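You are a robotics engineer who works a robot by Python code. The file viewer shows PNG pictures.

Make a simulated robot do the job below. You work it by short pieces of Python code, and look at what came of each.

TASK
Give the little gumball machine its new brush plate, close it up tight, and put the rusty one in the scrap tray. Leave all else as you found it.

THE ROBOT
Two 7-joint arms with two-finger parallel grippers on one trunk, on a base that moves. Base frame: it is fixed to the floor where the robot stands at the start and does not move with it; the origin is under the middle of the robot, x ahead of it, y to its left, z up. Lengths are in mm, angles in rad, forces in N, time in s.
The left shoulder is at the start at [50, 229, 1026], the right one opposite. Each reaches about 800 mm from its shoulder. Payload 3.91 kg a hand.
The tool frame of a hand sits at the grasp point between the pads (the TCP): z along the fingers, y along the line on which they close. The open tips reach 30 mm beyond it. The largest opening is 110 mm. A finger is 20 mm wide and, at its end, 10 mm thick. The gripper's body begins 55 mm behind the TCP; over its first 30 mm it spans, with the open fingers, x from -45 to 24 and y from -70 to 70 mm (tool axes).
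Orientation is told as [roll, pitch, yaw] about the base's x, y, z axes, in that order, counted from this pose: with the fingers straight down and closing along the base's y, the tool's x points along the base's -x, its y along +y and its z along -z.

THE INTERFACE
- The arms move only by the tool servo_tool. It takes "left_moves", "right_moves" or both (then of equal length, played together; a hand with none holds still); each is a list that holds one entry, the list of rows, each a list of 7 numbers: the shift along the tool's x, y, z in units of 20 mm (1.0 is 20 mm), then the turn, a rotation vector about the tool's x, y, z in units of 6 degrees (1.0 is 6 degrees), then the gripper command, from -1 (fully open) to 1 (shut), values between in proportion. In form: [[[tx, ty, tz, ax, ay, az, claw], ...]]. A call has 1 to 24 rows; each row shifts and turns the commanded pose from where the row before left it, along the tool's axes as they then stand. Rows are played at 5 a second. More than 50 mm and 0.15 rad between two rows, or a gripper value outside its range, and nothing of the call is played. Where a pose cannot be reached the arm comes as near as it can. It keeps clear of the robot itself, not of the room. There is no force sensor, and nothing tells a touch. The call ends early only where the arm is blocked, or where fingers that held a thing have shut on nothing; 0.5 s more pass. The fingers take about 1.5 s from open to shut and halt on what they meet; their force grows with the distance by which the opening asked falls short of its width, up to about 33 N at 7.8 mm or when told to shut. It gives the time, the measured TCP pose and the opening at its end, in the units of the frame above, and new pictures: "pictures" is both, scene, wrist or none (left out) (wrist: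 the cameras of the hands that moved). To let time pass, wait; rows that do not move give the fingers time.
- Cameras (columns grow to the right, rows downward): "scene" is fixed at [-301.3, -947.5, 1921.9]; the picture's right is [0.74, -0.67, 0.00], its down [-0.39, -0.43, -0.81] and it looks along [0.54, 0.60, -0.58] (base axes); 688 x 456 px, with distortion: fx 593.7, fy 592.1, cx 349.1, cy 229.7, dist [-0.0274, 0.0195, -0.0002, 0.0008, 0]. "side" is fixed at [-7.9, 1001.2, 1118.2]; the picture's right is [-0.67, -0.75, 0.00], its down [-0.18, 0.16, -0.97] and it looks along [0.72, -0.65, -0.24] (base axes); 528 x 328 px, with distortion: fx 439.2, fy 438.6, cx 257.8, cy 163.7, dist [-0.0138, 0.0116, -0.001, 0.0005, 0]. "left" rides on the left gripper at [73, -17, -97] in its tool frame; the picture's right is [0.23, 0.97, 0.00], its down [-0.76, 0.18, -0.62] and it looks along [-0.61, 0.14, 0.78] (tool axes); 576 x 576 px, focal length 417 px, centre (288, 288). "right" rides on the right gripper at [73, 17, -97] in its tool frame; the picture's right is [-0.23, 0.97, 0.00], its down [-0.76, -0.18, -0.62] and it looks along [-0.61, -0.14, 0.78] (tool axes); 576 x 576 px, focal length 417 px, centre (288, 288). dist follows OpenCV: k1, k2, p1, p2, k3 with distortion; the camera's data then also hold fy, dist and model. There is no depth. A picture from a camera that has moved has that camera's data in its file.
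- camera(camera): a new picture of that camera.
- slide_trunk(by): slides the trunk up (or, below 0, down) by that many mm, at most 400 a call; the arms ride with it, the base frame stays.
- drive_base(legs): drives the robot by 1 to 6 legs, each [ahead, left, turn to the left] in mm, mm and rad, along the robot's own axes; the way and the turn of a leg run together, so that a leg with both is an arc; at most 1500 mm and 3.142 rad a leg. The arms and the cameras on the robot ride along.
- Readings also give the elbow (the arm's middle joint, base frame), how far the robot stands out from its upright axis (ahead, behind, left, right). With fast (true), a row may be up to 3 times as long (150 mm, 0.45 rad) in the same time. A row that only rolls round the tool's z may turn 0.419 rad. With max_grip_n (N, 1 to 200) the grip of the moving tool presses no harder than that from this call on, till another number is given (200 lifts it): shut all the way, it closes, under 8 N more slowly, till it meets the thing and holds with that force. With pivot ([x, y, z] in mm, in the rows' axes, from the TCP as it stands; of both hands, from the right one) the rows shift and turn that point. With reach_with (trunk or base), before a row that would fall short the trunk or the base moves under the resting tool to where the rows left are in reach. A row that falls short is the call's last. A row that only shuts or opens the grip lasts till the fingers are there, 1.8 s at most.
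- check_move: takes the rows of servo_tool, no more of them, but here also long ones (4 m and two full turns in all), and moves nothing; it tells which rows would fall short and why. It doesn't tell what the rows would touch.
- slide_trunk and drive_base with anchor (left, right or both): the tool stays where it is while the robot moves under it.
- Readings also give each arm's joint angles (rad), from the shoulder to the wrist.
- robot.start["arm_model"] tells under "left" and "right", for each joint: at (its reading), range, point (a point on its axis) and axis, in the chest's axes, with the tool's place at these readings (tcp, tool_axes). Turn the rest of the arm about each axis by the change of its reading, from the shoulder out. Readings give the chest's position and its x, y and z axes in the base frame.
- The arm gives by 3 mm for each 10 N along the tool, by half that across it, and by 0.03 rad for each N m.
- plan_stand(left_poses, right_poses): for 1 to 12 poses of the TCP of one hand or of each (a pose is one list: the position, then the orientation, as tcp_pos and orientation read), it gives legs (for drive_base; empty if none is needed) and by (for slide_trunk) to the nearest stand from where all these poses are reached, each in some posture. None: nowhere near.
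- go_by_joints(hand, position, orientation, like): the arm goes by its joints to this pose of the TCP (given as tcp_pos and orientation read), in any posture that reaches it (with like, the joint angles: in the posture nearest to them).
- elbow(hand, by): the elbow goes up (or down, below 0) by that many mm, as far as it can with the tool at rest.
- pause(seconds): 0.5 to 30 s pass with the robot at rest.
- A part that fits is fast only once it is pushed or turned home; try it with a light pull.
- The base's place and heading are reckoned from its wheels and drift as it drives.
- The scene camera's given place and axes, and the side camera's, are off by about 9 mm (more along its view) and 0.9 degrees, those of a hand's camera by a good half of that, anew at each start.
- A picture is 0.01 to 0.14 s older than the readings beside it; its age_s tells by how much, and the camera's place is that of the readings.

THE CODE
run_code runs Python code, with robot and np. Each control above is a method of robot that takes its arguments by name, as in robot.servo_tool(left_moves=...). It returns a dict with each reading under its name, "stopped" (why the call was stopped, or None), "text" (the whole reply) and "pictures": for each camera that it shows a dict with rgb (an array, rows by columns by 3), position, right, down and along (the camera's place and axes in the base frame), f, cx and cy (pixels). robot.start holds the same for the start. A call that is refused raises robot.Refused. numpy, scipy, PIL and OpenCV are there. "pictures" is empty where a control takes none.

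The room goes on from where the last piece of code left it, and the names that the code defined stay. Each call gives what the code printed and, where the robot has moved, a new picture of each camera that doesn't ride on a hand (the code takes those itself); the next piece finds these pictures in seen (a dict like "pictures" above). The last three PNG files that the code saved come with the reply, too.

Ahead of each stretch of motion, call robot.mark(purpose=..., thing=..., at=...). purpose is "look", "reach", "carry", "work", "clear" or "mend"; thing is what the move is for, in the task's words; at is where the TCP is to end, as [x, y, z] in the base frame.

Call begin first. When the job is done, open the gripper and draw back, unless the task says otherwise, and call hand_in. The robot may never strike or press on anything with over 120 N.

Request:
begin()

```text
The code runs in /workdir/runs/start0.
clock: 0.0
left_tcp_pos: [476.7, 54.9, 1003.8]
left_orientation: [-0.001, 0.0, 0.0]
left_width: 110.1
left_joint angles: [1.684, 0.281, -1.183, 1.408, -1.524, 2.002, -1.983]
left_elbow: [348.4, 295.9, 1069.8]
right_tcp_pos: [328.9, -255.1, 959.3]
right_orientation: [0.001, 0.0, -0.001]
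right_width: 110.0
right_joint angles: [1.442, 1.091, -0.942, 2.224, -1.292, 2.011, -1.965]
right_elbow: [209.2, -497.0, 1015.0]
trunk travel left (down, up): [-246.0, 257.0]
robot x, y, heading: [0.9, 2.4, 0.003]
stands out: [522.0, 295.0, 367.0, 566.0]
chest position: [0.7, -0.5, 1025.4]
chest axes: [[1.0, 0.0, 0.0], [0.0, 1.0, 0.0], [0.0, 0.0, 1.0]]
at 0 s; pictures: scene, side
```

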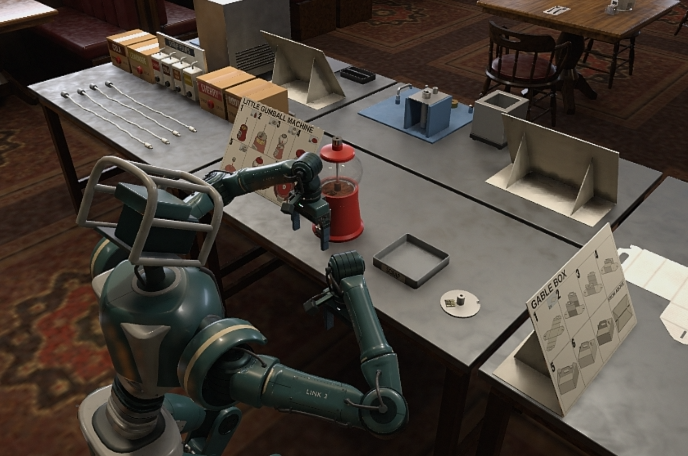

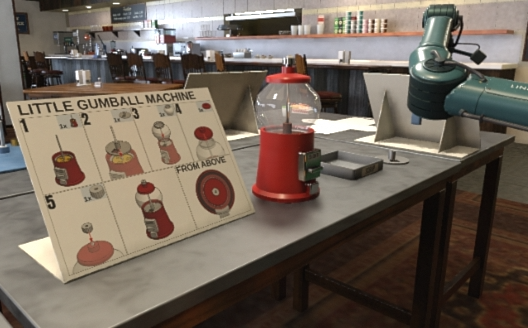

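```python
from PIL import Image
import cv2
print(robot.start.keys())
print(robot.start['arm_model'])
P={}
for c in ['scene','side','left','right']:
    r=robot.camera(camera=c)
    P[c]=r['pictures'][c]
    print(c,{k:v for k,v in P[c].items() if k!='rgb'})
def crop(p,box,s,name):
    im=Image.fromarray(p['rgb']).crop(box); im=im.resize((int(im.width*s),int(im.height*s)),Image.LANCZOS); im.save(name)
Image.fromarray(np.hstack([P['left']['rgb'],P['right']['rgb']])).save('w.png')
crop(P['side'],(0,70,270,300),5,'a.png')
crop(P['scene'],(210,80,500,330),4,'b.png')
```

```text
dict_keys(['stopped', 'text', 'clock', 'left_tcp_pos', 'left_orientation', 'left_width', 'left_joint angles', 'left_elbow', 'right_tcp_pos', 'right_orientation', 'right_width', 'right_joint angles', 'right_elbow', 'trunk travel left (down, up)', 'robot x, y, heading', 'stands out', 'chest position', 'chest axes', 'pictures', 'arm_model'])
{'left': {'at': [1.68442, 0.28117, -1.18298, 1.40935, -1.52385, 2.00119, -1.98182], 'range': [[-1.15192, 2.96706], [-0.40143, 2.56563], [-2.56563, 2.56563], [0.03491, 2.51327], [-2.86234, 2.86234], [-2.00713, 2.00713], [-3.00197, 3.00197]], 'point': [[50.0, 164.6, 0.0], [50.0, 229.0, 0.0], [138.8, 254.8, 10.1], [350.2, 297.2, 41.9], [403.2, 225.6, 82.8], [477.2, 55.6, 167.9], [477.2, 55.6, 112.9]], 'axis': [[0.0, -1.0, 0.0], [-0.1134, 0.0, 0.9935], [-0.9545, -0.2775, -0.109], [0.2093, -0.3633, -0.9079], [-0.363, 0.8332, -0.4171], [0.9168, 0.3994, -0.0002], [0.0003, 0.0, 1.0]], 'slides': [False, False, False, False, False, False, False], 'tcp': [477.2, 55.6, -22.1], 'tool_axes': [[-1.0, 0.0002, 0.0003], [0.0002, 1.0, 0.0], [-0.0003, 0.0, -1.0]]}, 'right': {'at': [1.44094, 1.09135, -0.94283, 2.22355, -1.29137, 2.00992, -1.96594], 'range': [[-1.15192, 2.96706], [-0.40143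, 2.56563], [-2.56563, 2.56563], [0.03491, 2.51327], [-2.86234, 2.86234], [-2.00713, 2.00713], [-3.00197, 3.00197]], 'point': [[50.0, -164.6, 0.0], [50.0, -229.0, 0.0], [92.5, -311.5, -5.6], [207.5, -496.6, -8.7], [257.8, -426.0, 37.1], [328.9, -255.5, 123.8], [328.9, -255.5, 68.8]], 'axis': [[0.0, -1.0, 0.0], [-0.1296, 0.0, -0.9916], [0.4573, -0.8873, -0.0598], [-0.412, -0.2709, 0.87], [0.3483, 0.8354, 0.4251], [-0.923, 0.3849, -0.0002], [0.0001, -0.0002, -1.0]], 'slides': [False, False, False, False, False, False, False], 'tcp': [328.9, -255.6, -66.2], 'tool_axes': [[-1.0, -0.0001, -0.0001], [-0.0001, 1.0, -0.0002], [0.0001, -0.0002, -1.0]]}}
scene {'position': array([-301.3, -947.5, 1921.9]), 'right': array([ 0.7423, -0.67  ,  0.    ]), 'down': array([-0.3917, -0.4339, -0.8113]), 'along': array([ 0.5436,  0.6023, -0.5846]), 'f': 593.7, 'cx': 349.1, 'cy': 229.7, 'fy': 592.1, 'dist': array([-0.0274,  0.0195, -0.0002,  0.0008,  0.    ]), 'model': 'radial', 'age_s': 0.118}
side {'position': array([  -7.9, 1001.2, 1118.2]), 'right': array([-0.6654, -0.7464,  0.    ]), 'down': array([-0.1809,  0.1613, -0.9702]), 'along': array([ 0.7242, -0.6456, -0.2424]), 'f': 439.2, 'cx': 257.8, 'cy': 163.7, 'fy': 438.6, 'dist': array([-0.0138,  0.0116, -0.001 ,  0.0005,  0.    ]), 'model': 'radial', 'age_s': 0.1}
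left {'position': array([ 404.8,   39.9, 1100.5]), 'right': array([-0.2287,  0.9735, -0.0014]), 'down': array([0.7616, 0.1798, 0.6226]), 'along': array([ 0.6063,  0.1413, -0.7826]), 'f': 416.7, 'cx': 288.0, 'cy': 288.0, 'age_s': 0.021}
right {'position': array([ 255.4, -239.2, 1056.5]), 'right': array([ 2.260e-01,  9.742e-01, -6.000e-04]), 'down': array([ 0.7622, -0.1764,  0.6228]), 'along': array([ 0.6066, -0.1412, -0.7824]), 'f': 416.7, 'cx': 288.0, 'cy': 288.0, 'age_s': 0.036}
at 0 s; pictures: w.png, a.png, b.png
```

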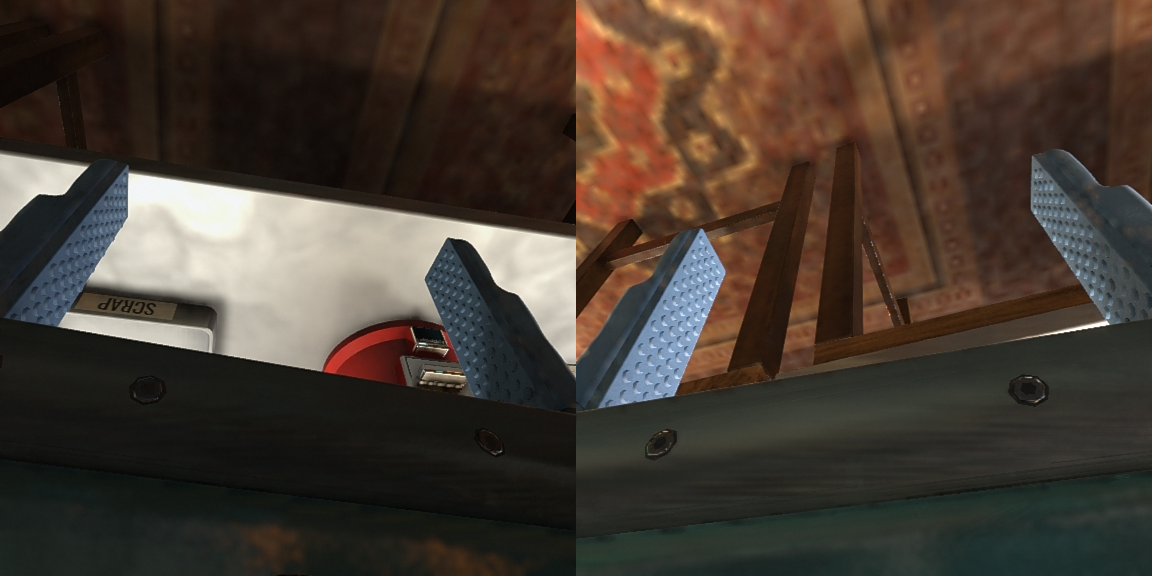

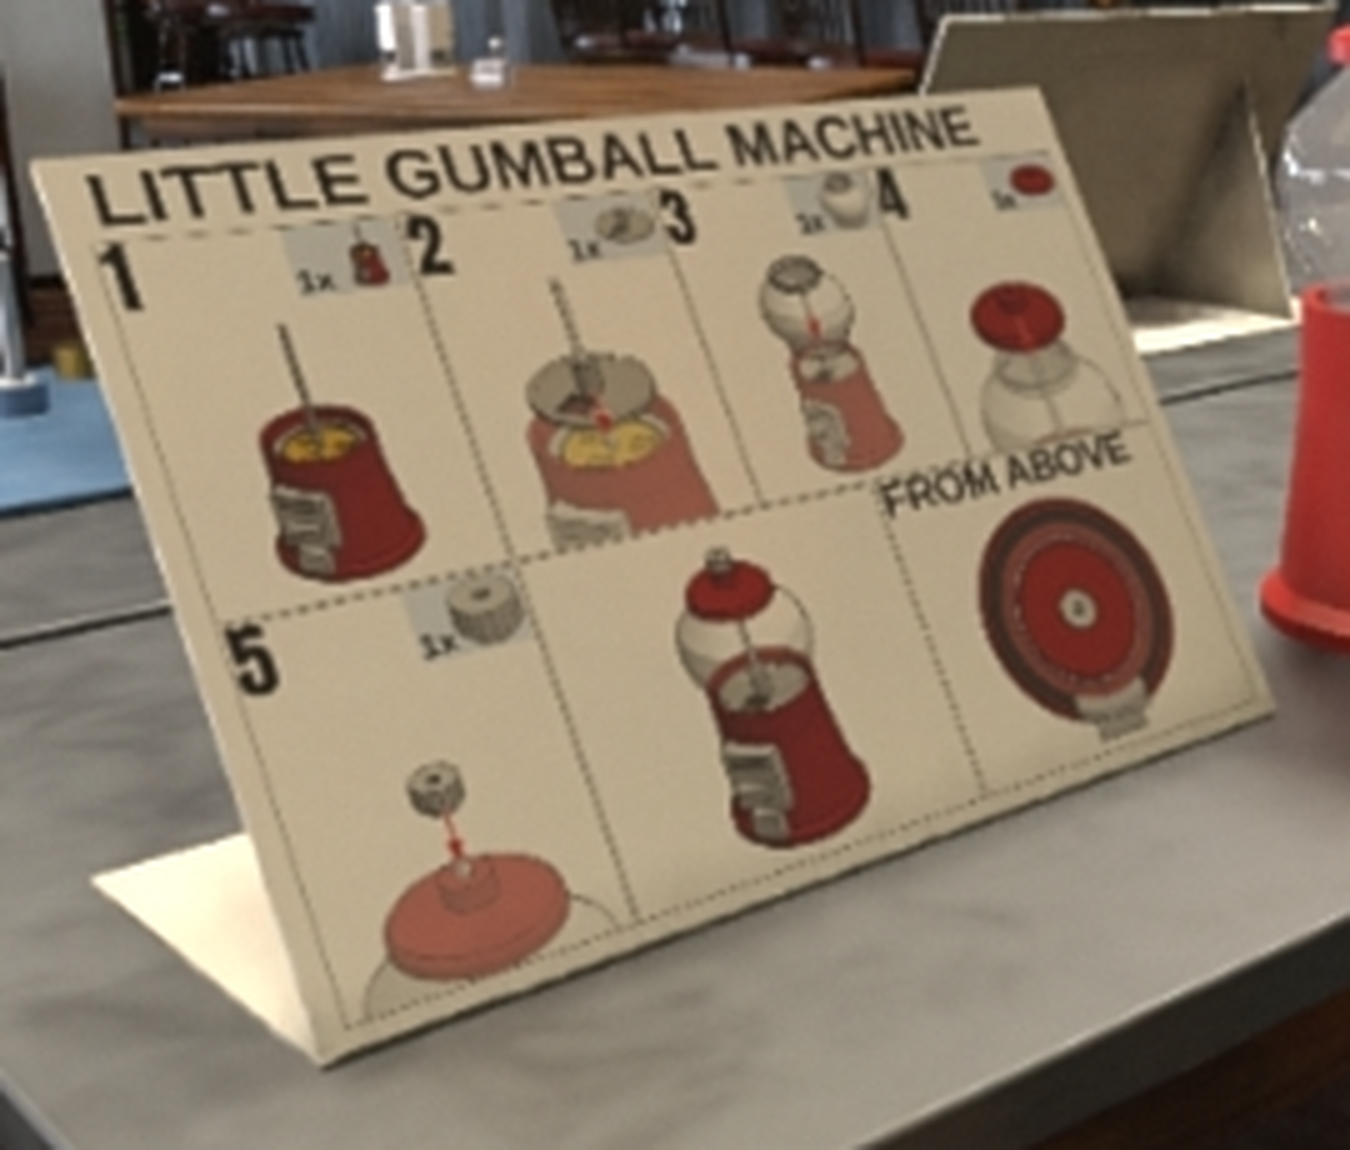

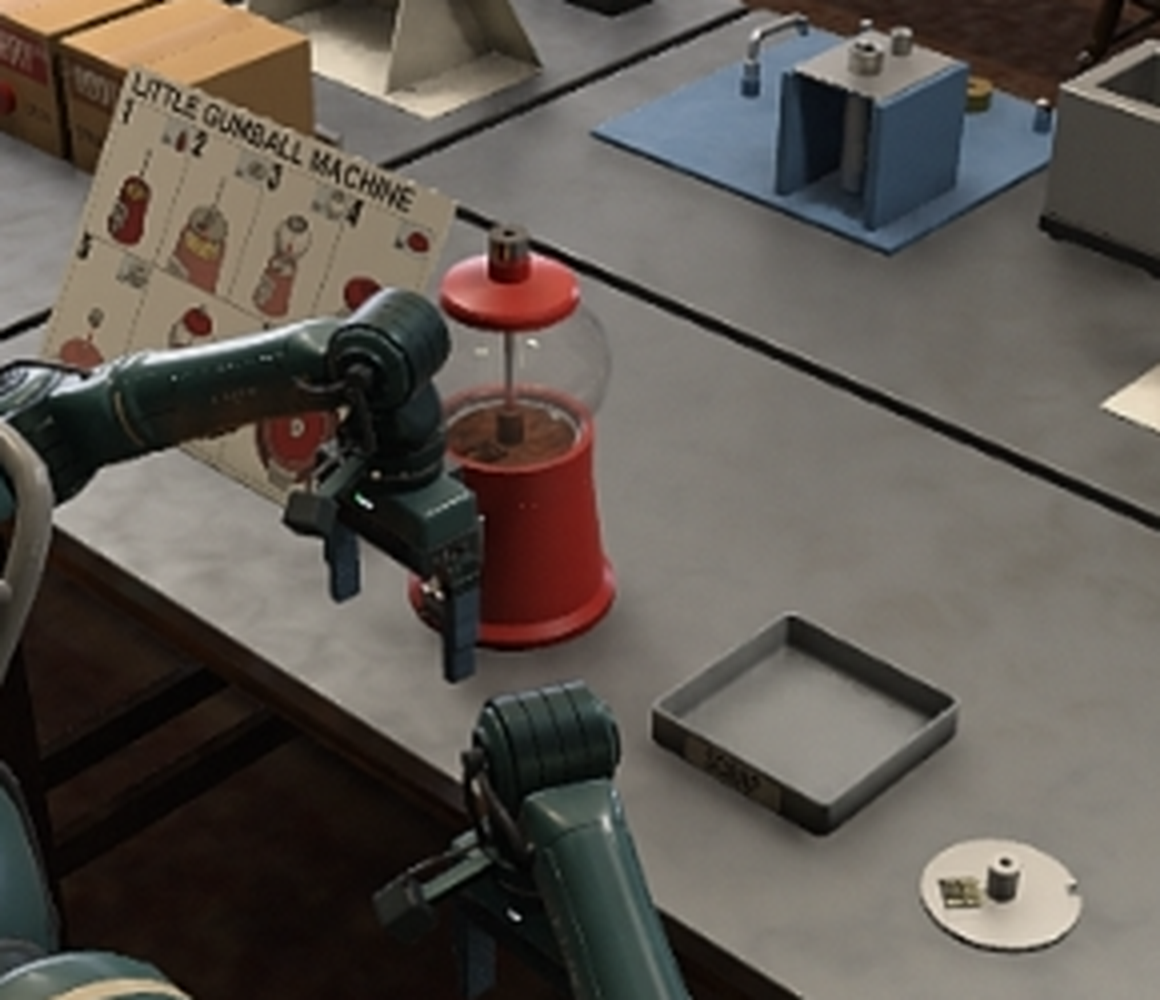

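```python
def avg(c,n=8):
    ims=[]
    for i in range(n):
        p=robot.camera(camera=c)['pictures'][c]; ims.append(p['rgb'].astype(float))
    p=dict(p); p['rgb']=np.clip(np.mean(ims,0)+.5,0,255).astype(np.uint8); return p
S0=avg('scene'); D0=avg('side')
def crop(p,box,s,name=None,grid=10,gamma=1.0):
    a=p['rgb'] if isinstance(p,dict) else p
    if gamma!=1: a=(255*(a/255.)**gamma).astype(np.uint8)
    im=Image.fromarray(a).crop(box); im=im.resize((int(im.width*s),int(im.height*s)),Image.BICUBIC)
    a=np.array(im)
    if grid:
        for u in range((box[0]//grid+1)*grid,box[2],grid):
            x=int((u+.5-box[0])*s); cv2.line(a,(x,0),(x,8),(0,255,255),1); cv2.putText(a,str(u),(x-12,20),0,0.38,(0,255,255),1)
        for v in range((box[1]//grid+1)*grid,box[3],grid):
            y=int((v+.5-box[1])*s); cv2.line(a,(0,y),(8,y),(0,255,255),1); cv2.putText(a,str(v),(10,y+4),0,0.38,(0,255,255),1)
    if name: Image.fromarray(a).save(name)
    return a
crop(D0,(235,45,425,215),7,'a.png')
crop(S0,(300,125,380,250),9,'b.png')
crop(S0,(365,225,495,325),9,'c.png')
```

```text
at 0 s; pictures: a.png, b.png, c.png
```

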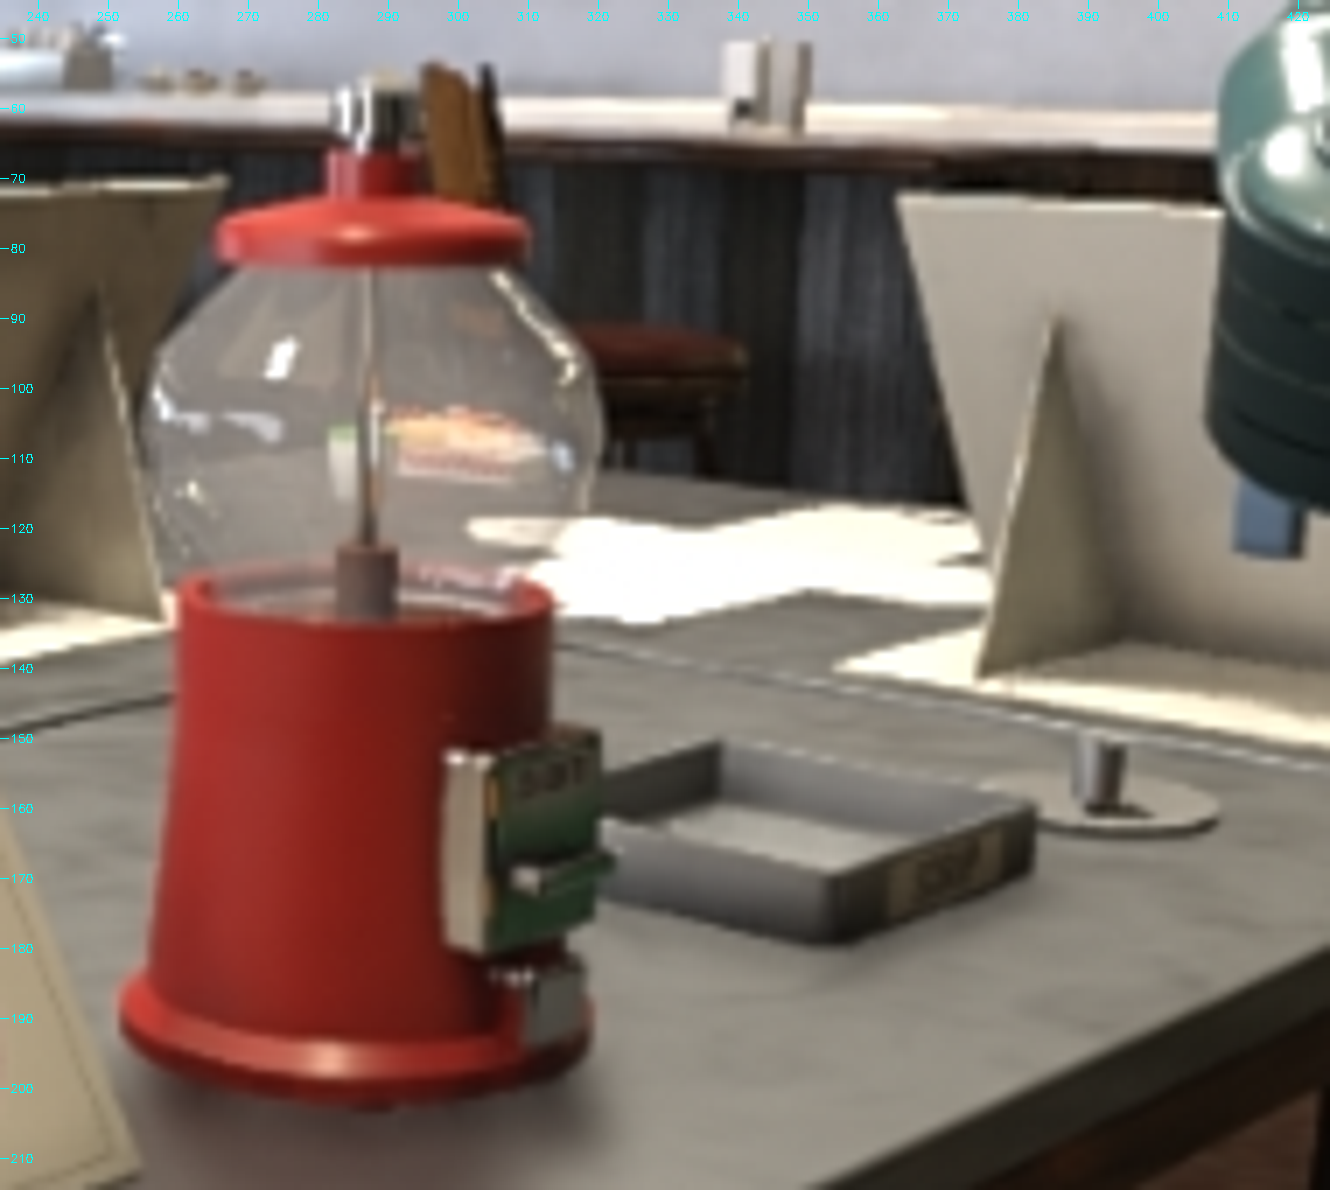

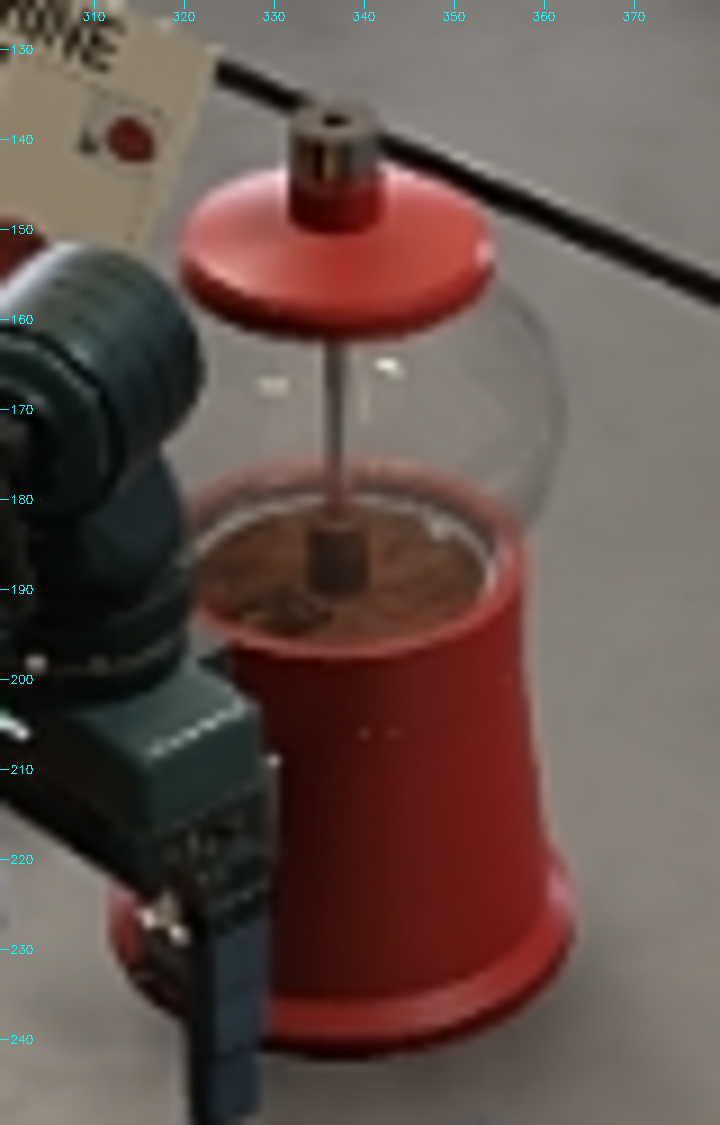

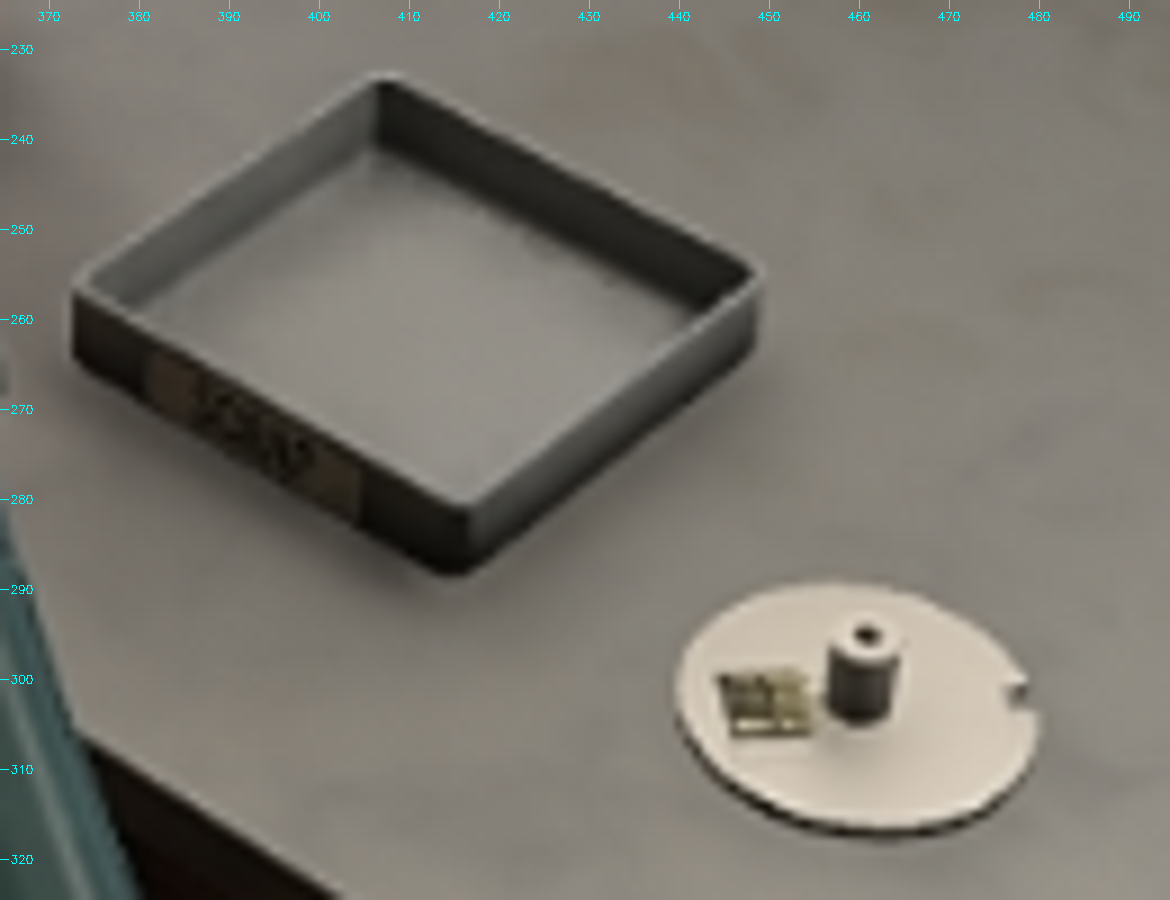

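```python
from scipy.spatial.transform import Rotation as Rot
from scipy.optimize import least_squares
np.set_printoptions(precision=2,suppress=True,linewidth=160)
def K(p): return np.array([[p['f'],0,p['cx']],[0,p.get('fy',p['f']),p['cy']],[0,0,1.]])
def Rc(p):
    M=np.array([p['right'],p['down'],p['along']],float).T
    u,s,vt=np.linalg.svd(M); return u@vt
def ray(p,uv):
    d=p.get('dist',np.zeros(5))
    n=cv2.undistortPoints(np.array([[uv]],float),K(p),np.array(d,float))[0,0]
    v=Rc(p)@np.array([n[0],n[1],1]); return np.array(p['position'],float),v/np.linalg.norm(v)
def proj(p,X):
    X=np.atleast_2d(np.array(X,float)); Y=(X-p['position'])@Rc(p)
    uv,_=cv2.projectPoints(Y,np.zeros(3),np.zeros(3),K(p),np.array(p.get('dist',np.zeros(5)),float)); return uv[:,0]
def tri(obs):
    A=np.zeros((3,3));b=np.zeros(3);rs=[]
    for p,uv in obs:
        o,d=ray(p,uv); M=np.eye(3)-np.outer(d,d); A+=M;b+=M@o; rs.append((o,M))
    X=np.linalg.solve(A,b); return X,[round(float(np.linalg.norm(M@(X-o))),1) for o,M in rs]
def onz(p,uv,z):
    o,d=ray(p,uv); return o+d*(z-o[2])/d[2]
pts={'nut top':((336.7,138),(288,56.5)),'old hub top':((337.2,182.5),(287,122.7)),'new hub top':((460.8,295.1),(391.7,149.6)),
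'tray nearleft top':((372.8,256.3),(353,169.7)),'tray nearright top':((416.3,281),(382.3,159.3)),'tray farright':((449.3,254.3),(337.5,150.2)),
'plate centre':((459.8,303.2),(391.3,158.7))}
for k,(a,b) in pts.items(): print(k,*tri([(S0,a),(D0,b)]))
print(proj(S0,[[476.7,54.9-60,973.8],[476.7,54.9+60,973.8]]),proj(D0,[[476.7,54.9-60,973.8],[476.7,54.9+60,973.8]]))
crop(S0,(270,190,380,340),7,'a.png',gamma=.7)
crop(D0,(395,0,528,140),7,'b.png',gamma=.8)
crop(P['left'],(0,140,576,440),2.4,'c.png',grid=20)
```

```text
nut top [ 730.44  250.47 1115.02] [2.4, 2.4]
old hub top [730.14 251.2  960.38] [3.0, 3.0]
new hub top [ 743.15 -248.46  818.96] [1.9, 1.9]
tray nearleft top [684.07  40.07 815.41] [3.5, 3.5]
tray nearright top [ 698.01 -123.79  815.36] [2.9, 2.9]
tray farright [ 856.58 -111.03  820.08] [3.7, 3.7]
plate centre [ 742.86 -249.19  788.85] [2.3, 2.3]
[[328.4  250.98]
 [299.82 230.96]] [[439.37 117.15]
 [413.1  122.24]]
at 0 s; pictures: a.png, b.png, c.png
```

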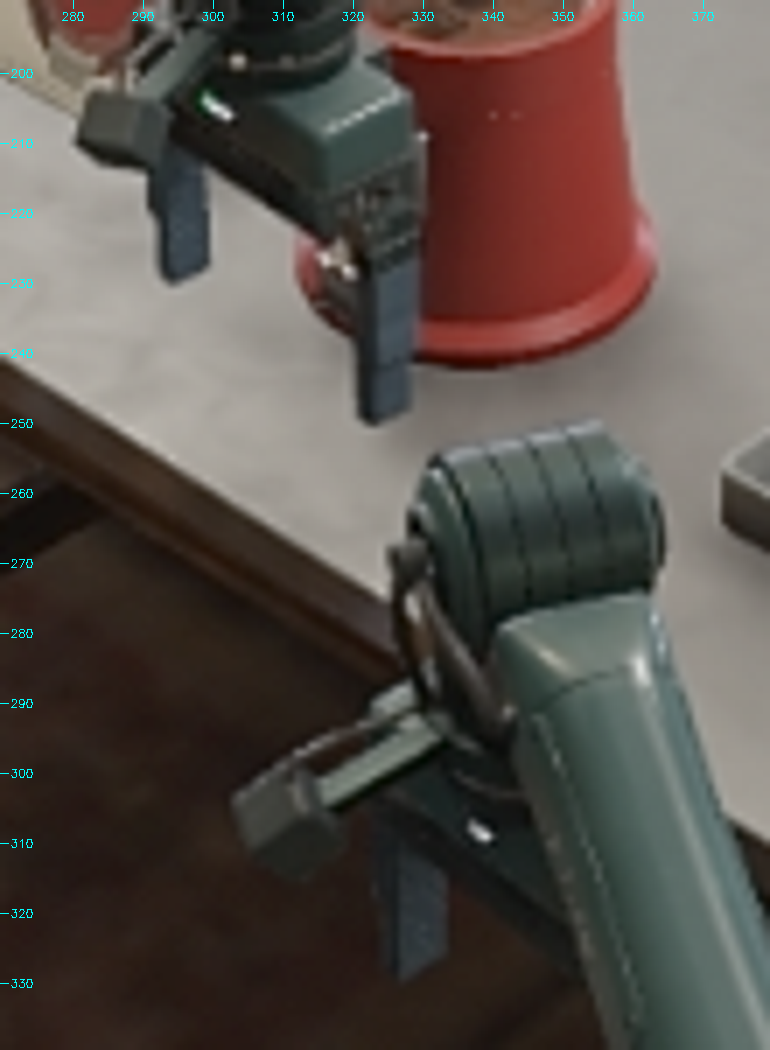

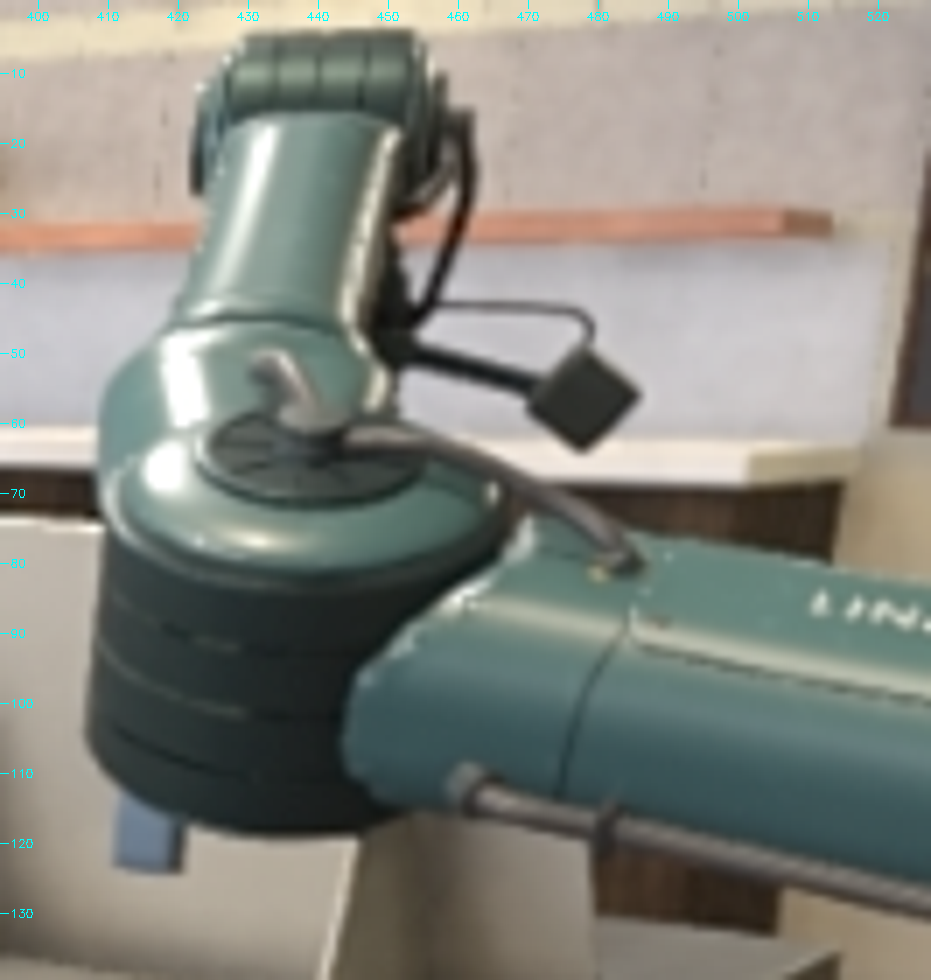

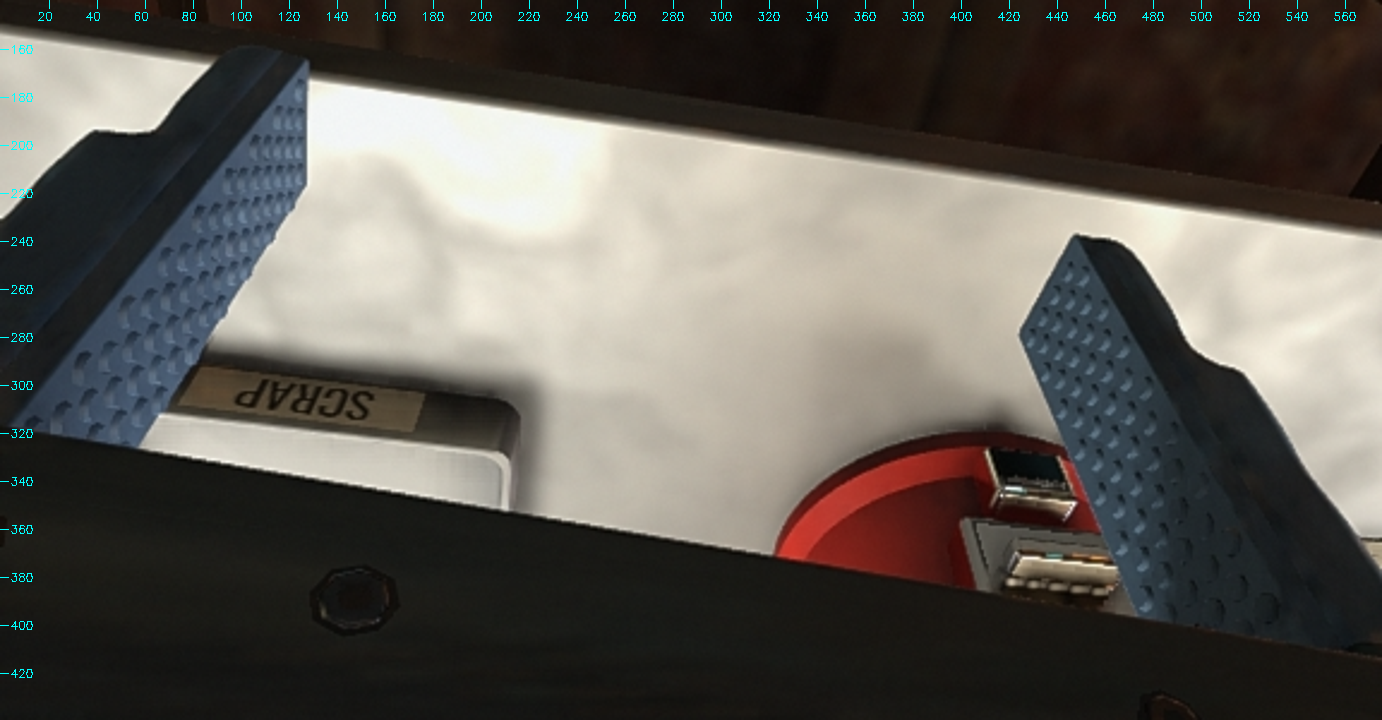

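```python
def adj(p,x):
    q=dict(p); R=Rot.from_rotvec(x[3:6]).as_matrix()@Rc(p); q['position']=np.array(p['position'])+x[:3]
    q['right'],q['down'],q['along']=R.T; return q
known={'scene':[([476.7,-5.1,973.8],(324.3,248.3)),([476.7,114.9,973.8],(295.8,228.2)),([328.9,-195.1,929.3],(329.3,327.2))],
       'side':[([476.7,114.9,973.8],(416,123.3))]}
L0=P['left']
def res(x):
    s=adj(S0,x[:6]); d=adj(D0,x[6:12]); r=[x[:3]/6,x[3:6]/.01,x[6:9]/6,x[9:12]/.01]
    for X,uv in known['scene']: r.append((proj(s,X)[0]-uv)/.6)
    for X,uv in known['side']: r.append((proj(d,X)[0]-uv)/.6)
    for k,(a,b) in pts.items():
        ob=[(s,a),(d,b)]
        X,_=tri(ob); r.append((proj(s,X)[0]-a)/.6); r.append((proj(d,X)[0]-b)/.6)
        if k=='tray nearleft top': r.append((proj(L0,X)[0]-(210,330))/5)
    return np.concatenate(r)
sol=least_squares(res,np.zeros(12),x_scale=[1,1,1,.001,.001,.001]*2); xc=sol.x; print(xc[:3],xc[3:6]*57.3,xc[6:9],xc[9:]*57.3,sol.fun)
S=adj(S0,xc[:6]); D=adj(D0,xc[6:])
for k,(a,b) in pts.items(): print(k,*tri([(S,a),(D,b)]))
ax=tri([(S,pts['old hub top'][0]),(D,pts['old hub top'][1])])[0]
def prof(p,uv,ax):
    o,d=ray(p,uv); t=((ax[:2]-o[:2])@d[:2])/(d[:2]@d[:2]); X=o+t*d; return round(np.linalg.norm(X[:2]-ax[:2]),1),round(X[2],1)
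for k,(a,b) in {'nut top':((281.7,56.5),(294.3,56.5)),'nut bot':((281.7,65.7),(294.3,65.7)),'knob bot':((281.3,72.7),(294.3,72.7)),'lid rim top':((265.5,77),(310.2,77)),'lid rim bot':((265.5,81.2),(310.2,81.2)),'globe neck':((269,83),(306,83)),'globe eq':((254,106),(321,106)),'base top':((260,129.5),(313.5,130)),'hub':((282.5,122.7),(291.5,122.7)),'foot':((251.7,191),(319.4,191))}.items(): print(k,prof(D,a,ax),prof(D,b,ax))
for n,uv in {'edge1':(271,241),'edge2':(470,367),'farright':(578,251),'trayfarleft':(407,233),'plateL':(439.7,301),'plateR':(480,305),'notch':(477.8,301.3),'brush':(449.7,302.8)}.items(): print(n,onz(S,uv,788))
for n,uv in {'sheetBL':(65,283),'sheetBR':(255,212.5),'sheetback':(18,246),'edge':(355,213.5),'edge2':(424,180)}.items(): print(n,onz(D,uv,785))
print('sheet TR',tri([(S,(324,130)),(D,(207,87))]),'TL',tri([(S,(243,96)),(D,(6,101.5))]))
```

```text
[-0.99 -1.99 -0.16] [-0.38 -0.19 -0.16] [ 5.06 -2.67  0.37] [-0.14  0.24  0.18] [-0.17 -0.33 -0.03 -0.67 -0.33 -0.28  0.84 -0.44  0.06 -0.25  0.42  0.32  0.12  0.67  0.14  0.69 -0.31 -0.36 -0.36 -0.61  0.02 -0.7   0.39  0.81  0.03 -0.18
  0.12  0.2   0.19 -0.54  0.3   0.38 -0.13  0.37 -0.25 -0.34  0.19 -0.4  -0.01  0.04 -0.02 -0.03 -0.16  0.55 -0.3  -0.44  0.09 -0.26  0.15  0.18]
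nut top [ 740.15  245.4  1110.81] [1.2, 1.2]
old hub top [740.34 244.45 955.55] [0.3, 0.3]
new hub top [ 753.55 -257.48  815.4 ] [0.9, 0.9]
tray nearleft top [694.05  31.32 810.9 ] [0.7, 0.7]
tray nearright top [ 708.01 -132.74  811.5 ] [0.1, 0.1]
tray farright [ 867.94 -119.5   815.55] [1.0, 1.0]
plate centre [ 753.28 -258.49  785.13] [0.5, 0.5]
nut top (np.float64(15.8), np.float64(1111.8)) (np.float64(13.6), np.float64(1112.0))
nut bot (np.float64(15.4), np.float64(1090.8)) (np.float64(14.1), np.float64(1091.0))
knob bot (np.float64(16.1), np.float64(1074.6)) (np.float64(14.5), np.float64(1074.9))
lid rim top (np.float64(53.2), np.float64(1064.5)) (np.float64(52.0), np.float64(1065.3))
lid rim bot (np.float64(53.2), np.float64(1054.7)) (np.float64(52.3), np.float64(1055.6))
globe neck (np.float64(44.8), np.float64(1050.5)) (np.float64(42.6), np.float64(1051.3))
globe eq (np.float64(80.2), np.float64(996.0)) (np.float64(79.8), np.float64(998.0))
base top (np.float64(65.5), np.float64(938.8)) (np.float64(64.1), np.float64(939.6))
hub (np.float64(11.1), np.float64(955.7)) (np.float64(10.7), np.float64(956.0))
foot (np.float64(85.5), np.float64(782.2)) (np.float64(84.2), np.float64(786.6))
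edge1 [528.98 322.95 788.  ]
edge2 [ 588.09 -424.99  788.  ]
farright [1212.15 -355.83  788.  ]
trayfarleft [882.46  65.66 788.  ]
plateL [ 715.1  -217.14  788.  ]
plateR [ 786.18 -302.79  788.  ]
notch [ 793.7 -289.3  788. ]
brush [ 730.28 -240.64  788.  ]
sheetBL [628.27 821.84 785.  ]
sheetBR [669.13 409.3  785.  ]
sheetback [815.65 840.52 785.  ]
edge [523.62 250.6  785.  ]
edge2 [ 556.9  -106.04  785.  ]
sheet TR (array([ 831.5 ,  413.44, 1043.54]), [0.3, 0.3]) TL (array([ 794.82,  832.09, 1040.36]), [1.7, 1.7])
at 0 s; pictures: none, as the robot has not moved
```

```python
from scipy.spatial.transform import Slerp
R0=np.diag([-1.,1,-1])
def o2R(o): return Rot.from_euler('xyz',o).as_matrix()@R0
def R2o(R): return Rot.from_matrix(R@R0.T).as_euler('xyz')
def Rz(a): return Rot.from_euler('z',a).as_matrix()
def Rdown(yaw): return Rz(yaw)@R0
def Rside(head,tilt):
    # fingers along heading, tilt below the horizontal, camera on top
    z=np.array([np.cos(tilt),0,-np.sin(tilt)]); x=np.array([np.sin(tilt),0,np.cos(tilt)]); y=np.cross(z,x)
    return Rz(head)@np.array([x,y,z]).T
rad=np.radians; deg=np.degrees
AM=robot.start['arm_model']
def fk(h,q,chest):
    m=AM[h]; R=np.eye(3); t=np.zeros(3); el=None
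    for i in range(7):
        a=np.array(m['axis'][i]); a=a/np.linalg.norm(a); p=np.array(m['point'][i])
        if i==3: el=R@p+t
        Ri=Rot.from_rotvec(a*(q[i]-m['at'][i])).as_matrix()
        t=R@(p-Ri@p)+t; R=R@Ri
    return R@np.array(m['tcp'])+t+chest, R@np.array(m['tool_axes']).T, el+chest
def ik(h,p,R,chest,q0):
    lo,hi=np.array(AM[h]['range']).T
    q0=np.clip(q0,lo+1e-3,hi-1e-3)
    def f(q):
        a,B,_=fk(h,q,chest); return np.r_[(a-p),300*Rot.from_matrix(B@R.T).as_rotvec(),1.0*(q-q0)[:4]]
    s=least_squares(f,q0,bounds=(lo,hi)); return s.x,np.linalg.norm(s.fun[:6]),fk(h,s.x,chest)[2]
st=robot.start
ch=np.array([230,40,1270.])
for n,p,R in [('nut0',[740,245,1122],Rdown(0)),('nut90',[740,245,1122],Rdown(-1.57)),('globe up',[740,245,1270],Rdown(-1.)),('nut table',[590,420,812],Rdown(0)),('t2',[620,110,812],Rdown(0))]:
    print(n,*ik('left',np.array(p),R,ch,np.array(st['left_joint angles'])))
for n,p,R in [('old',[735,237,952],Rside(rad(55),rad(35))),('oldup',[735,237,1150],Rside(rad(55),rad(35))),('tray',[775,-50,820],Rside(rad(30),rad(35))),('new',[745,-260,812],Rside(rad(13),rad(35)))]:
  for q0 in [st['right_joint angles'],[1.2,.5,-.9,1.4,-1.3,1,1.2],[1.2,.5,-.9,1.4,1.8,-1,-1.2]]:
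    print(n,*ik('right',np.array(p),R,ch,np.array(q0)))
def pose(p,R): return [float(v) for v in list(p)+list(R2o(R))]
r=robot.plan_stand(left_poses=[pose([740,245,1122],Rdown(0)),pose([740,245,1270],Rdown(-1)),pose([590,420,812],Rdown(0))],right_poses=[pose([735,237,952],Rside(rad(55),rad(35))),pose([735,237,1150],Rside(rad(55),rad(35))),pose([745,-260,812],Rside(rad(13),rad(35)))])
print(r['text'])
crop(S0,(40,140,420,456),3,'a.png',grid=20,gamma=.6)
```

```text
nut0 [ 1.46  0.69 -1.27  1.56 -1.66  1.8  -2.3 ] 0.0024637680013398448 [ 530.79  450.94 1247.08]
nut90 [ 2.32  0.42 -2.57  2.1  -1.66  0.75 -3.  ] 152.89301343701788 [ 501.58  385.77 1453.84]
globe up [ 1.73  0.63 -1.2   1.59 -1.45  2.01 -3.  ] 63.25129652825089 [ 536.72  437.27 1318.05]
nut table [ 1.01  1.17 -1.76  1.68 -1.93  0.91 -2.48] 0.004718726056877681 [ 395.17  546.97 1192.56]
t2 [ 1.    0.41 -1.7   1.56 -2.12  1.24 -1.86] 0.0021478631472518794 [ 524.32  374.02 1109.35]
old [ 0.94 -0.01 -1.42  1.26 -2.61  0.61  0.5 ] 0.009282261615536615 [ 532.44 -167.54 1090.26]
old [ 0.84 -0.03 -1.27  1.26 -2.63  0.66  0.33] 0.0025455053897525635 [ 513.78 -160.66 1067.43]
old [ 0.84 -0.03 -1.27  1.26  0.51 -0.66 -2.81] 0.0025475523170584943 [ 513.77 -160.63 1067.42]
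oldup [ 1.31  0.02 -1.31  1.51 -2.31  0.95  0.55] 0.00699145570999348 [ 581.27 -177.26 1195.22]
oldup [ 1.17 -0.03 -1.14  1.51 -2.41  1.06  0.42] 0.001540928036772584 [ 567.68 -162.05 1155.96]
oldup [ 1.17 -0.03 -1.14  1.51  0.73 -1.06 -2.72] 0.0015416679646557687 [ 567.67 -162.02 1155.94]
tray [ 0.41  0.42 -0.89  1.36 -2.86  0.42  0.38] 0.018764518107466488 [ 407.58 -300.48 1009.64]
tray [ 0.41  0.42 -0.89  1.36 -2.86  0.42  0.38] 0.010504288015705153 [ 407.56 -300.46 1009.62]
tray [ 0.62  0.52 -1.25  1.36  0.04 -0.38 -2.22] 0.0014070136677177948 [ 446.1  -325.56 1045.83]
new [ 0.66  0.94 -1.47  1.46 -0.54 -0.37 -1.29] 0.004941775854724101 [ 404.57 -427.13 1114.22]
new [ 0.15  0.73 -0.61  1.46 -2.86  0.3   0.52] 0.01139965149116034 [ 330.95 -386.6  1035.8 ]
new [ 0.54  0.92 -1.28  1.46 -0.44 -0.33 -1.49] 0.0025500151187954822 [ 388.95 -424.65 1099.43]
legs: [[300.0, 75.0, 0.0]]
by: 200.0
at 0 s; pictures: scene, side, a.png
```

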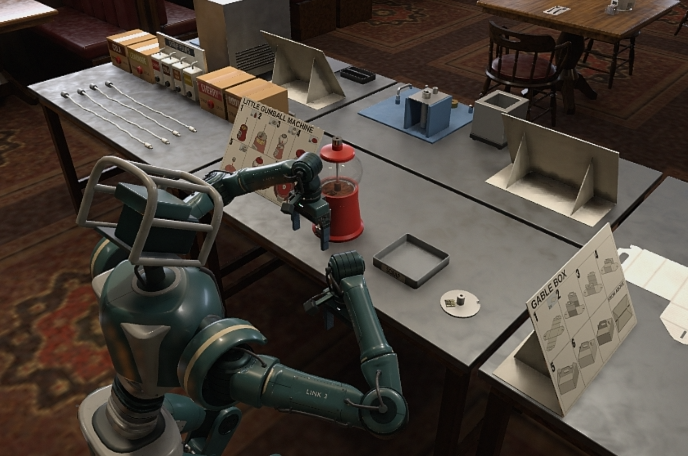

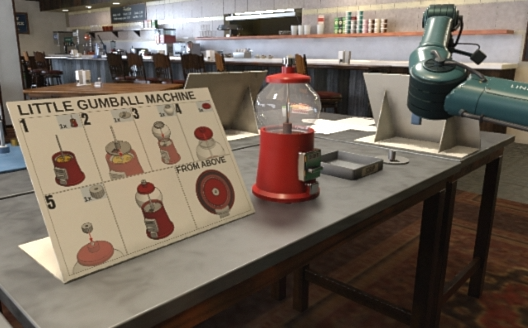

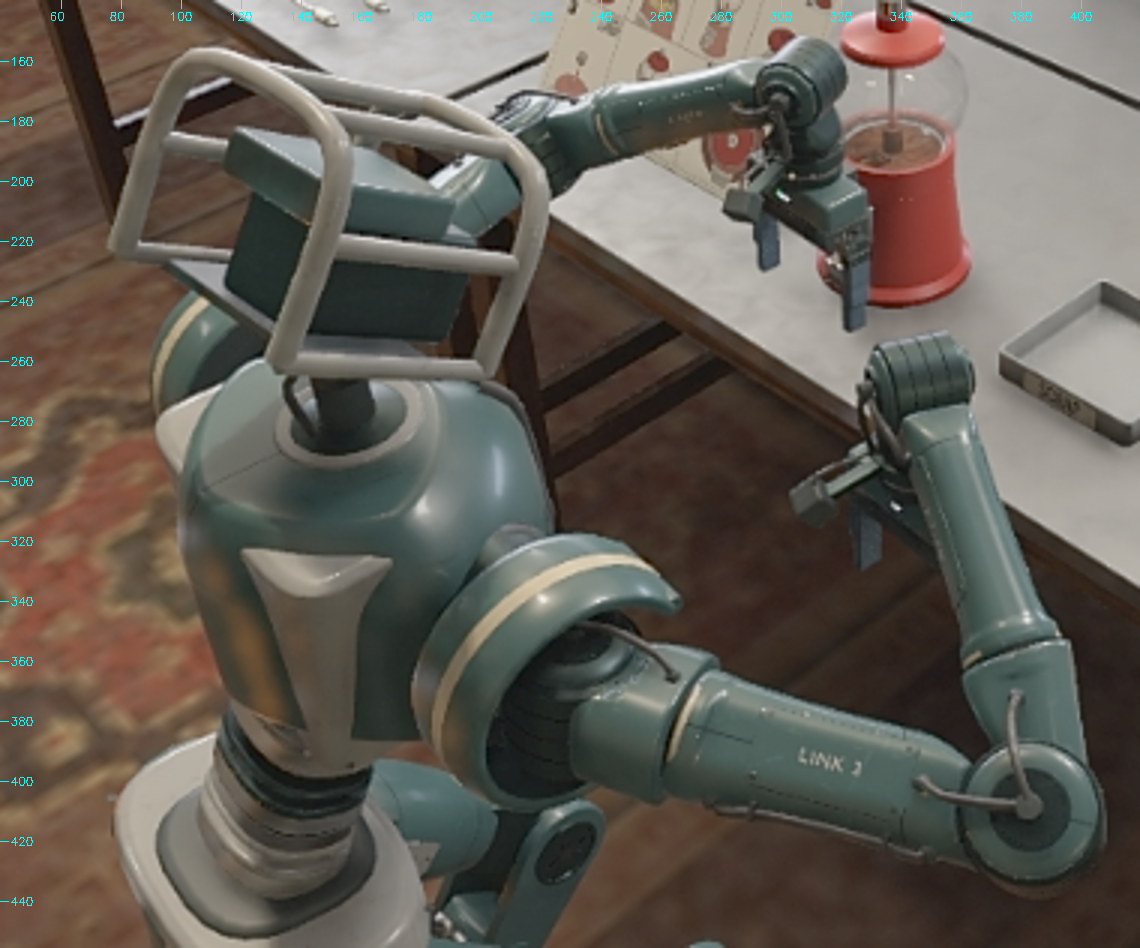

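```python
for ch in [np.array([280,70,1270.]),np.array([300,50,1270.])]:
  print(ch)
  for n,p,R in [('nut0',[740,245,1122],Rdown(0)),('globe up',[740,245,1270],Rdown(0)),('nut table',[590,420,812],Rdown(0)),('t2',[620,110,812],Rdown(0)),('t3',[900,300,812],Rdown(0))]:
    print(n,*ik('left',np.array(p),R,ch,np.array(st['left_joint angles'])))
  for hd in [65,80]:
    for n,p,R in [('old',[735,237,952],Rside(rad(hd),rad(35))),('oldup',[735,237,1150],Rside(rad(hd),rad(35))),('tray',[775,-50,820],Rside(rad(hd-20),rad(35))),('new',[745,-260,812],Rside(rad(hd-42),rad(35)))]:
      print(hd,n,*ik('right',np.array(p),R,ch,np.array([1.2,.8,-1.6,1.5,-1.8,1,.8])))
```

```text
[ 280.   70. 1270.]
nut0 [ 1.45  0.72 -1.28  1.78 -1.62  1.79 -2.1 ] 0.003435696729736624 [ 575.47  488.02 1246.73]
globe up [ 1.78  0.63 -1.25  1.59 -1.38  2.01 -2.11] 0.0018438245771623357 [ 584.51  466.89 1329.7 ]
nut table [ 0.99  1.22 -1.83  1.88 -2.1   0.9  -2.27] 0.00555073931598817 [ 430.58  583.82 1197.28]
t2 [ 0.98  0.36 -1.76  1.68 -2.19  1.27 -1.67] 0.002539985785396358 [ 574.53  390.07 1101.37]
t3 [ 1.13  0.11 -1.63  0.23 -1.58  1.1  -3.  ] 16.872865801975713 [ 610.69  314.31 1137.7 ]
65 old [ 1.08  0.17 -1.65  1.5  -2.52  0.49  0.58] 0.002161387378773305 [ 602.32 -190.42 1123.9 ]
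65 oldup [ 1.43  0.2  -1.45  1.74 -2.14  0.81  0.55] 0.001828210879008075 [ 634.9  -201.26 1228.27]
65 tray [ 0.7   0.72 -1.46  1.48 -2.86  0.14  0.7 ] 0.006600008832122466 [ 490.08 -349.37 1083.93]
65 new [ 0.87  1.08 -1.86  1.51 -1.24 -0.35 -0.55] 0.0011485511809119794 [ 451.04 -423.18 1160.22]
80 old [ 1.11  0.17 -1.63  1.38 -1.76  0.41 -0.29] 0.002798236074977239 [ 606.5  -190.3  1131.94]
80 oldup [ 1.44  0.22 -1.45  1.62 -1.68  0.71 -0.01] 0.001865241793023154 [ 634.68 -206.75 1232.81]
80 tray [ 1.02  0.69 -1.9   1.35 -2.86 -0.18  0.82] 0.0021717195631570396 [ 541.39 -340.99 1133.29]
80 new [ 0.88  1.07 -1.84  1.38 -2.31 -0.33  0.36] 0.0010031265297077104 [ 453.57 -422.25 1160.8 ]
[ 300.   50. 1270.]
nut0 [ 1.45  0.81 -1.28  1.87 -1.59  1.79 -2.09] 0.004097470047058478 [ 577.34  489.62 1248.  ]
globe up [ 1.79  0.72 -1.25  1.69 -1.33  2.01 -2.09] 0.002431730926767602 [ 588.49  469.19 1328.95]
nut table [ 0.98  1.3  -1.86  1.9  -2.12  0.85 -2.3 ] 0.0058612631535575575 [ 431.98  572.11 1207.62]
t2 [ 0.98  0.43 -1.8   1.78 -2.23  1.26 -1.63] 0.003049052072213206 [ 587.57  390.94 1104.  ]
t3 [ 1.12  0.19 -1.62  0.31 -1.59  1.11 -3.  ] 2.8725222073628993 [ 627.68  316.54 1135.8 ]
65 old [ 1.07  0.12 -1.66  1.52 -2.61  0.54  0.67] 0.002295705737341402 [ 620.68 -195.23 1118.46]
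65 oldup [ 1.42  0.14 -1.46  1.75 -2.21  0.85  0.63] 0.0020083574333430864 [ 656.59 -202.74 1226.07]
65 tray [ 0.59  0.7  -1.34  1.55 -2.86  0.22  0.6 ] 0.00992811982236566 [ 491.63 -364.64 1065.13]
65 new [ 0.86  1.09 -1.88  1.6  -1.1  -0.42 -0.72] 0.0014450269514066955 [ 467.42 -444.65 1159.83]
80 old [ 1.1   0.12 -1.64  1.41 -1.92  0.42 -0.12] 0.002769644752001041 [ 625.16 -197.7  1127.07]
80 oldup [ 1.44  0.17 -1.45  1.65 -1.78  0.72  0.1 ] 0.0019796556632750684 [ 656.46 -211.2  1230.76]
80 tray [ 0.96  0.7  -1.84  1.43 -2.86 -0.09  0.77] 0.001111229974894973 [ 552.58 -363.11 1123.18]
80 new [ 0.87  1.09 -1.86  1.48 -2.04 -0.3   0.07] 0.0011267731514203268 [ 467.91 -445.66 1162.83]
at 0 s; pictures: none, as the robot has not moved
```

```python
robot.mark(purpose='reach',thing="the gumball machine's top nut",at=[767,115,1249])
r=robot.slide_trunk(by=245); print(r['text'])
if r['left_tcp_pos'][2]>1220:
    r=robot.drive_base(legs=[[290,60,0]]); print(r['text'])
L1=avg('left',4); R1=avg('right',4)
Image.fromarray(np.hstack([L1['rgb'],R1['rgb']])).save('w.png')
```

```text
clock: 3.9
left_tcp_pos: [477.4, 54.7, 1247.3]
left_orientation: [-0.001, 0.0, 0.0]
left_width: 110.1
left_joint angles: [1.679, 0.281, -1.176, 1.412, -1.531, 2.005, -1.981]
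left_elbow: [350.1, 296.5, 1312.8]
right_tcp_pos: [328.9, -255.7, 1204.9]
right_orientation: [0.001, 0.0, -0.001]
right_width: 110.0
right_joint angles: [1.429, 1.089, -0.934, 2.225, -1.297, 2.012, -1.965]
right_elbow: [208.9, -494.9, 1261.1]
trunk travel left (down, up): [-491.0, 12.0]
robot x, y, heading: [0.9, 2.4, 0.003]
stands out: [522.0, 295.0, 367.0, 566.0]
chest position: [-0.7, 0.2, 1271.2]
chest axes: [[1.0, 0.0, -0.0002], [0.0, 1.0, 0.0], [0.0002, 0.0, 1.0]]
clock: 6.3
left_tcp_pos: [761.9, 117.6, 1249.1]
left_orientation: [-0.001, 0.0, 0.002]
left_width: 110.1
left_joint angles: [1.679, 0.279, -1.176, 1.41, -1.529, 2.005, -1.981]
left_elbow: [636.2, 358.1, 1311.0]
right_tcp_pos: [613.2, -195.8, 1205.2]
right_orientation: [0.001, 0.0, 0.001]
right_width: 110.0
right_joint angles: [1.431, 1.089, -0.934, 2.225, -1.295, 2.012, -1.965]
right_elbow: [493.3, -436.2, 1261.7]
trunk travel left (down, up): [-491.0, 12.0]
robot x, y, heading: [283.0, 58.4, -0.005]
stands out: [522.0, 295.0, 367.0, 566.0]
chest position: [284.8, 60.0, 1271.4]
chest axes: [[1.0, 0.0024, -0.0003], [-0.0024, 1.0, 0.0], [0.0003, 0.0, 1.0]]
at 6 s; pictures: scene, side, w.png
```

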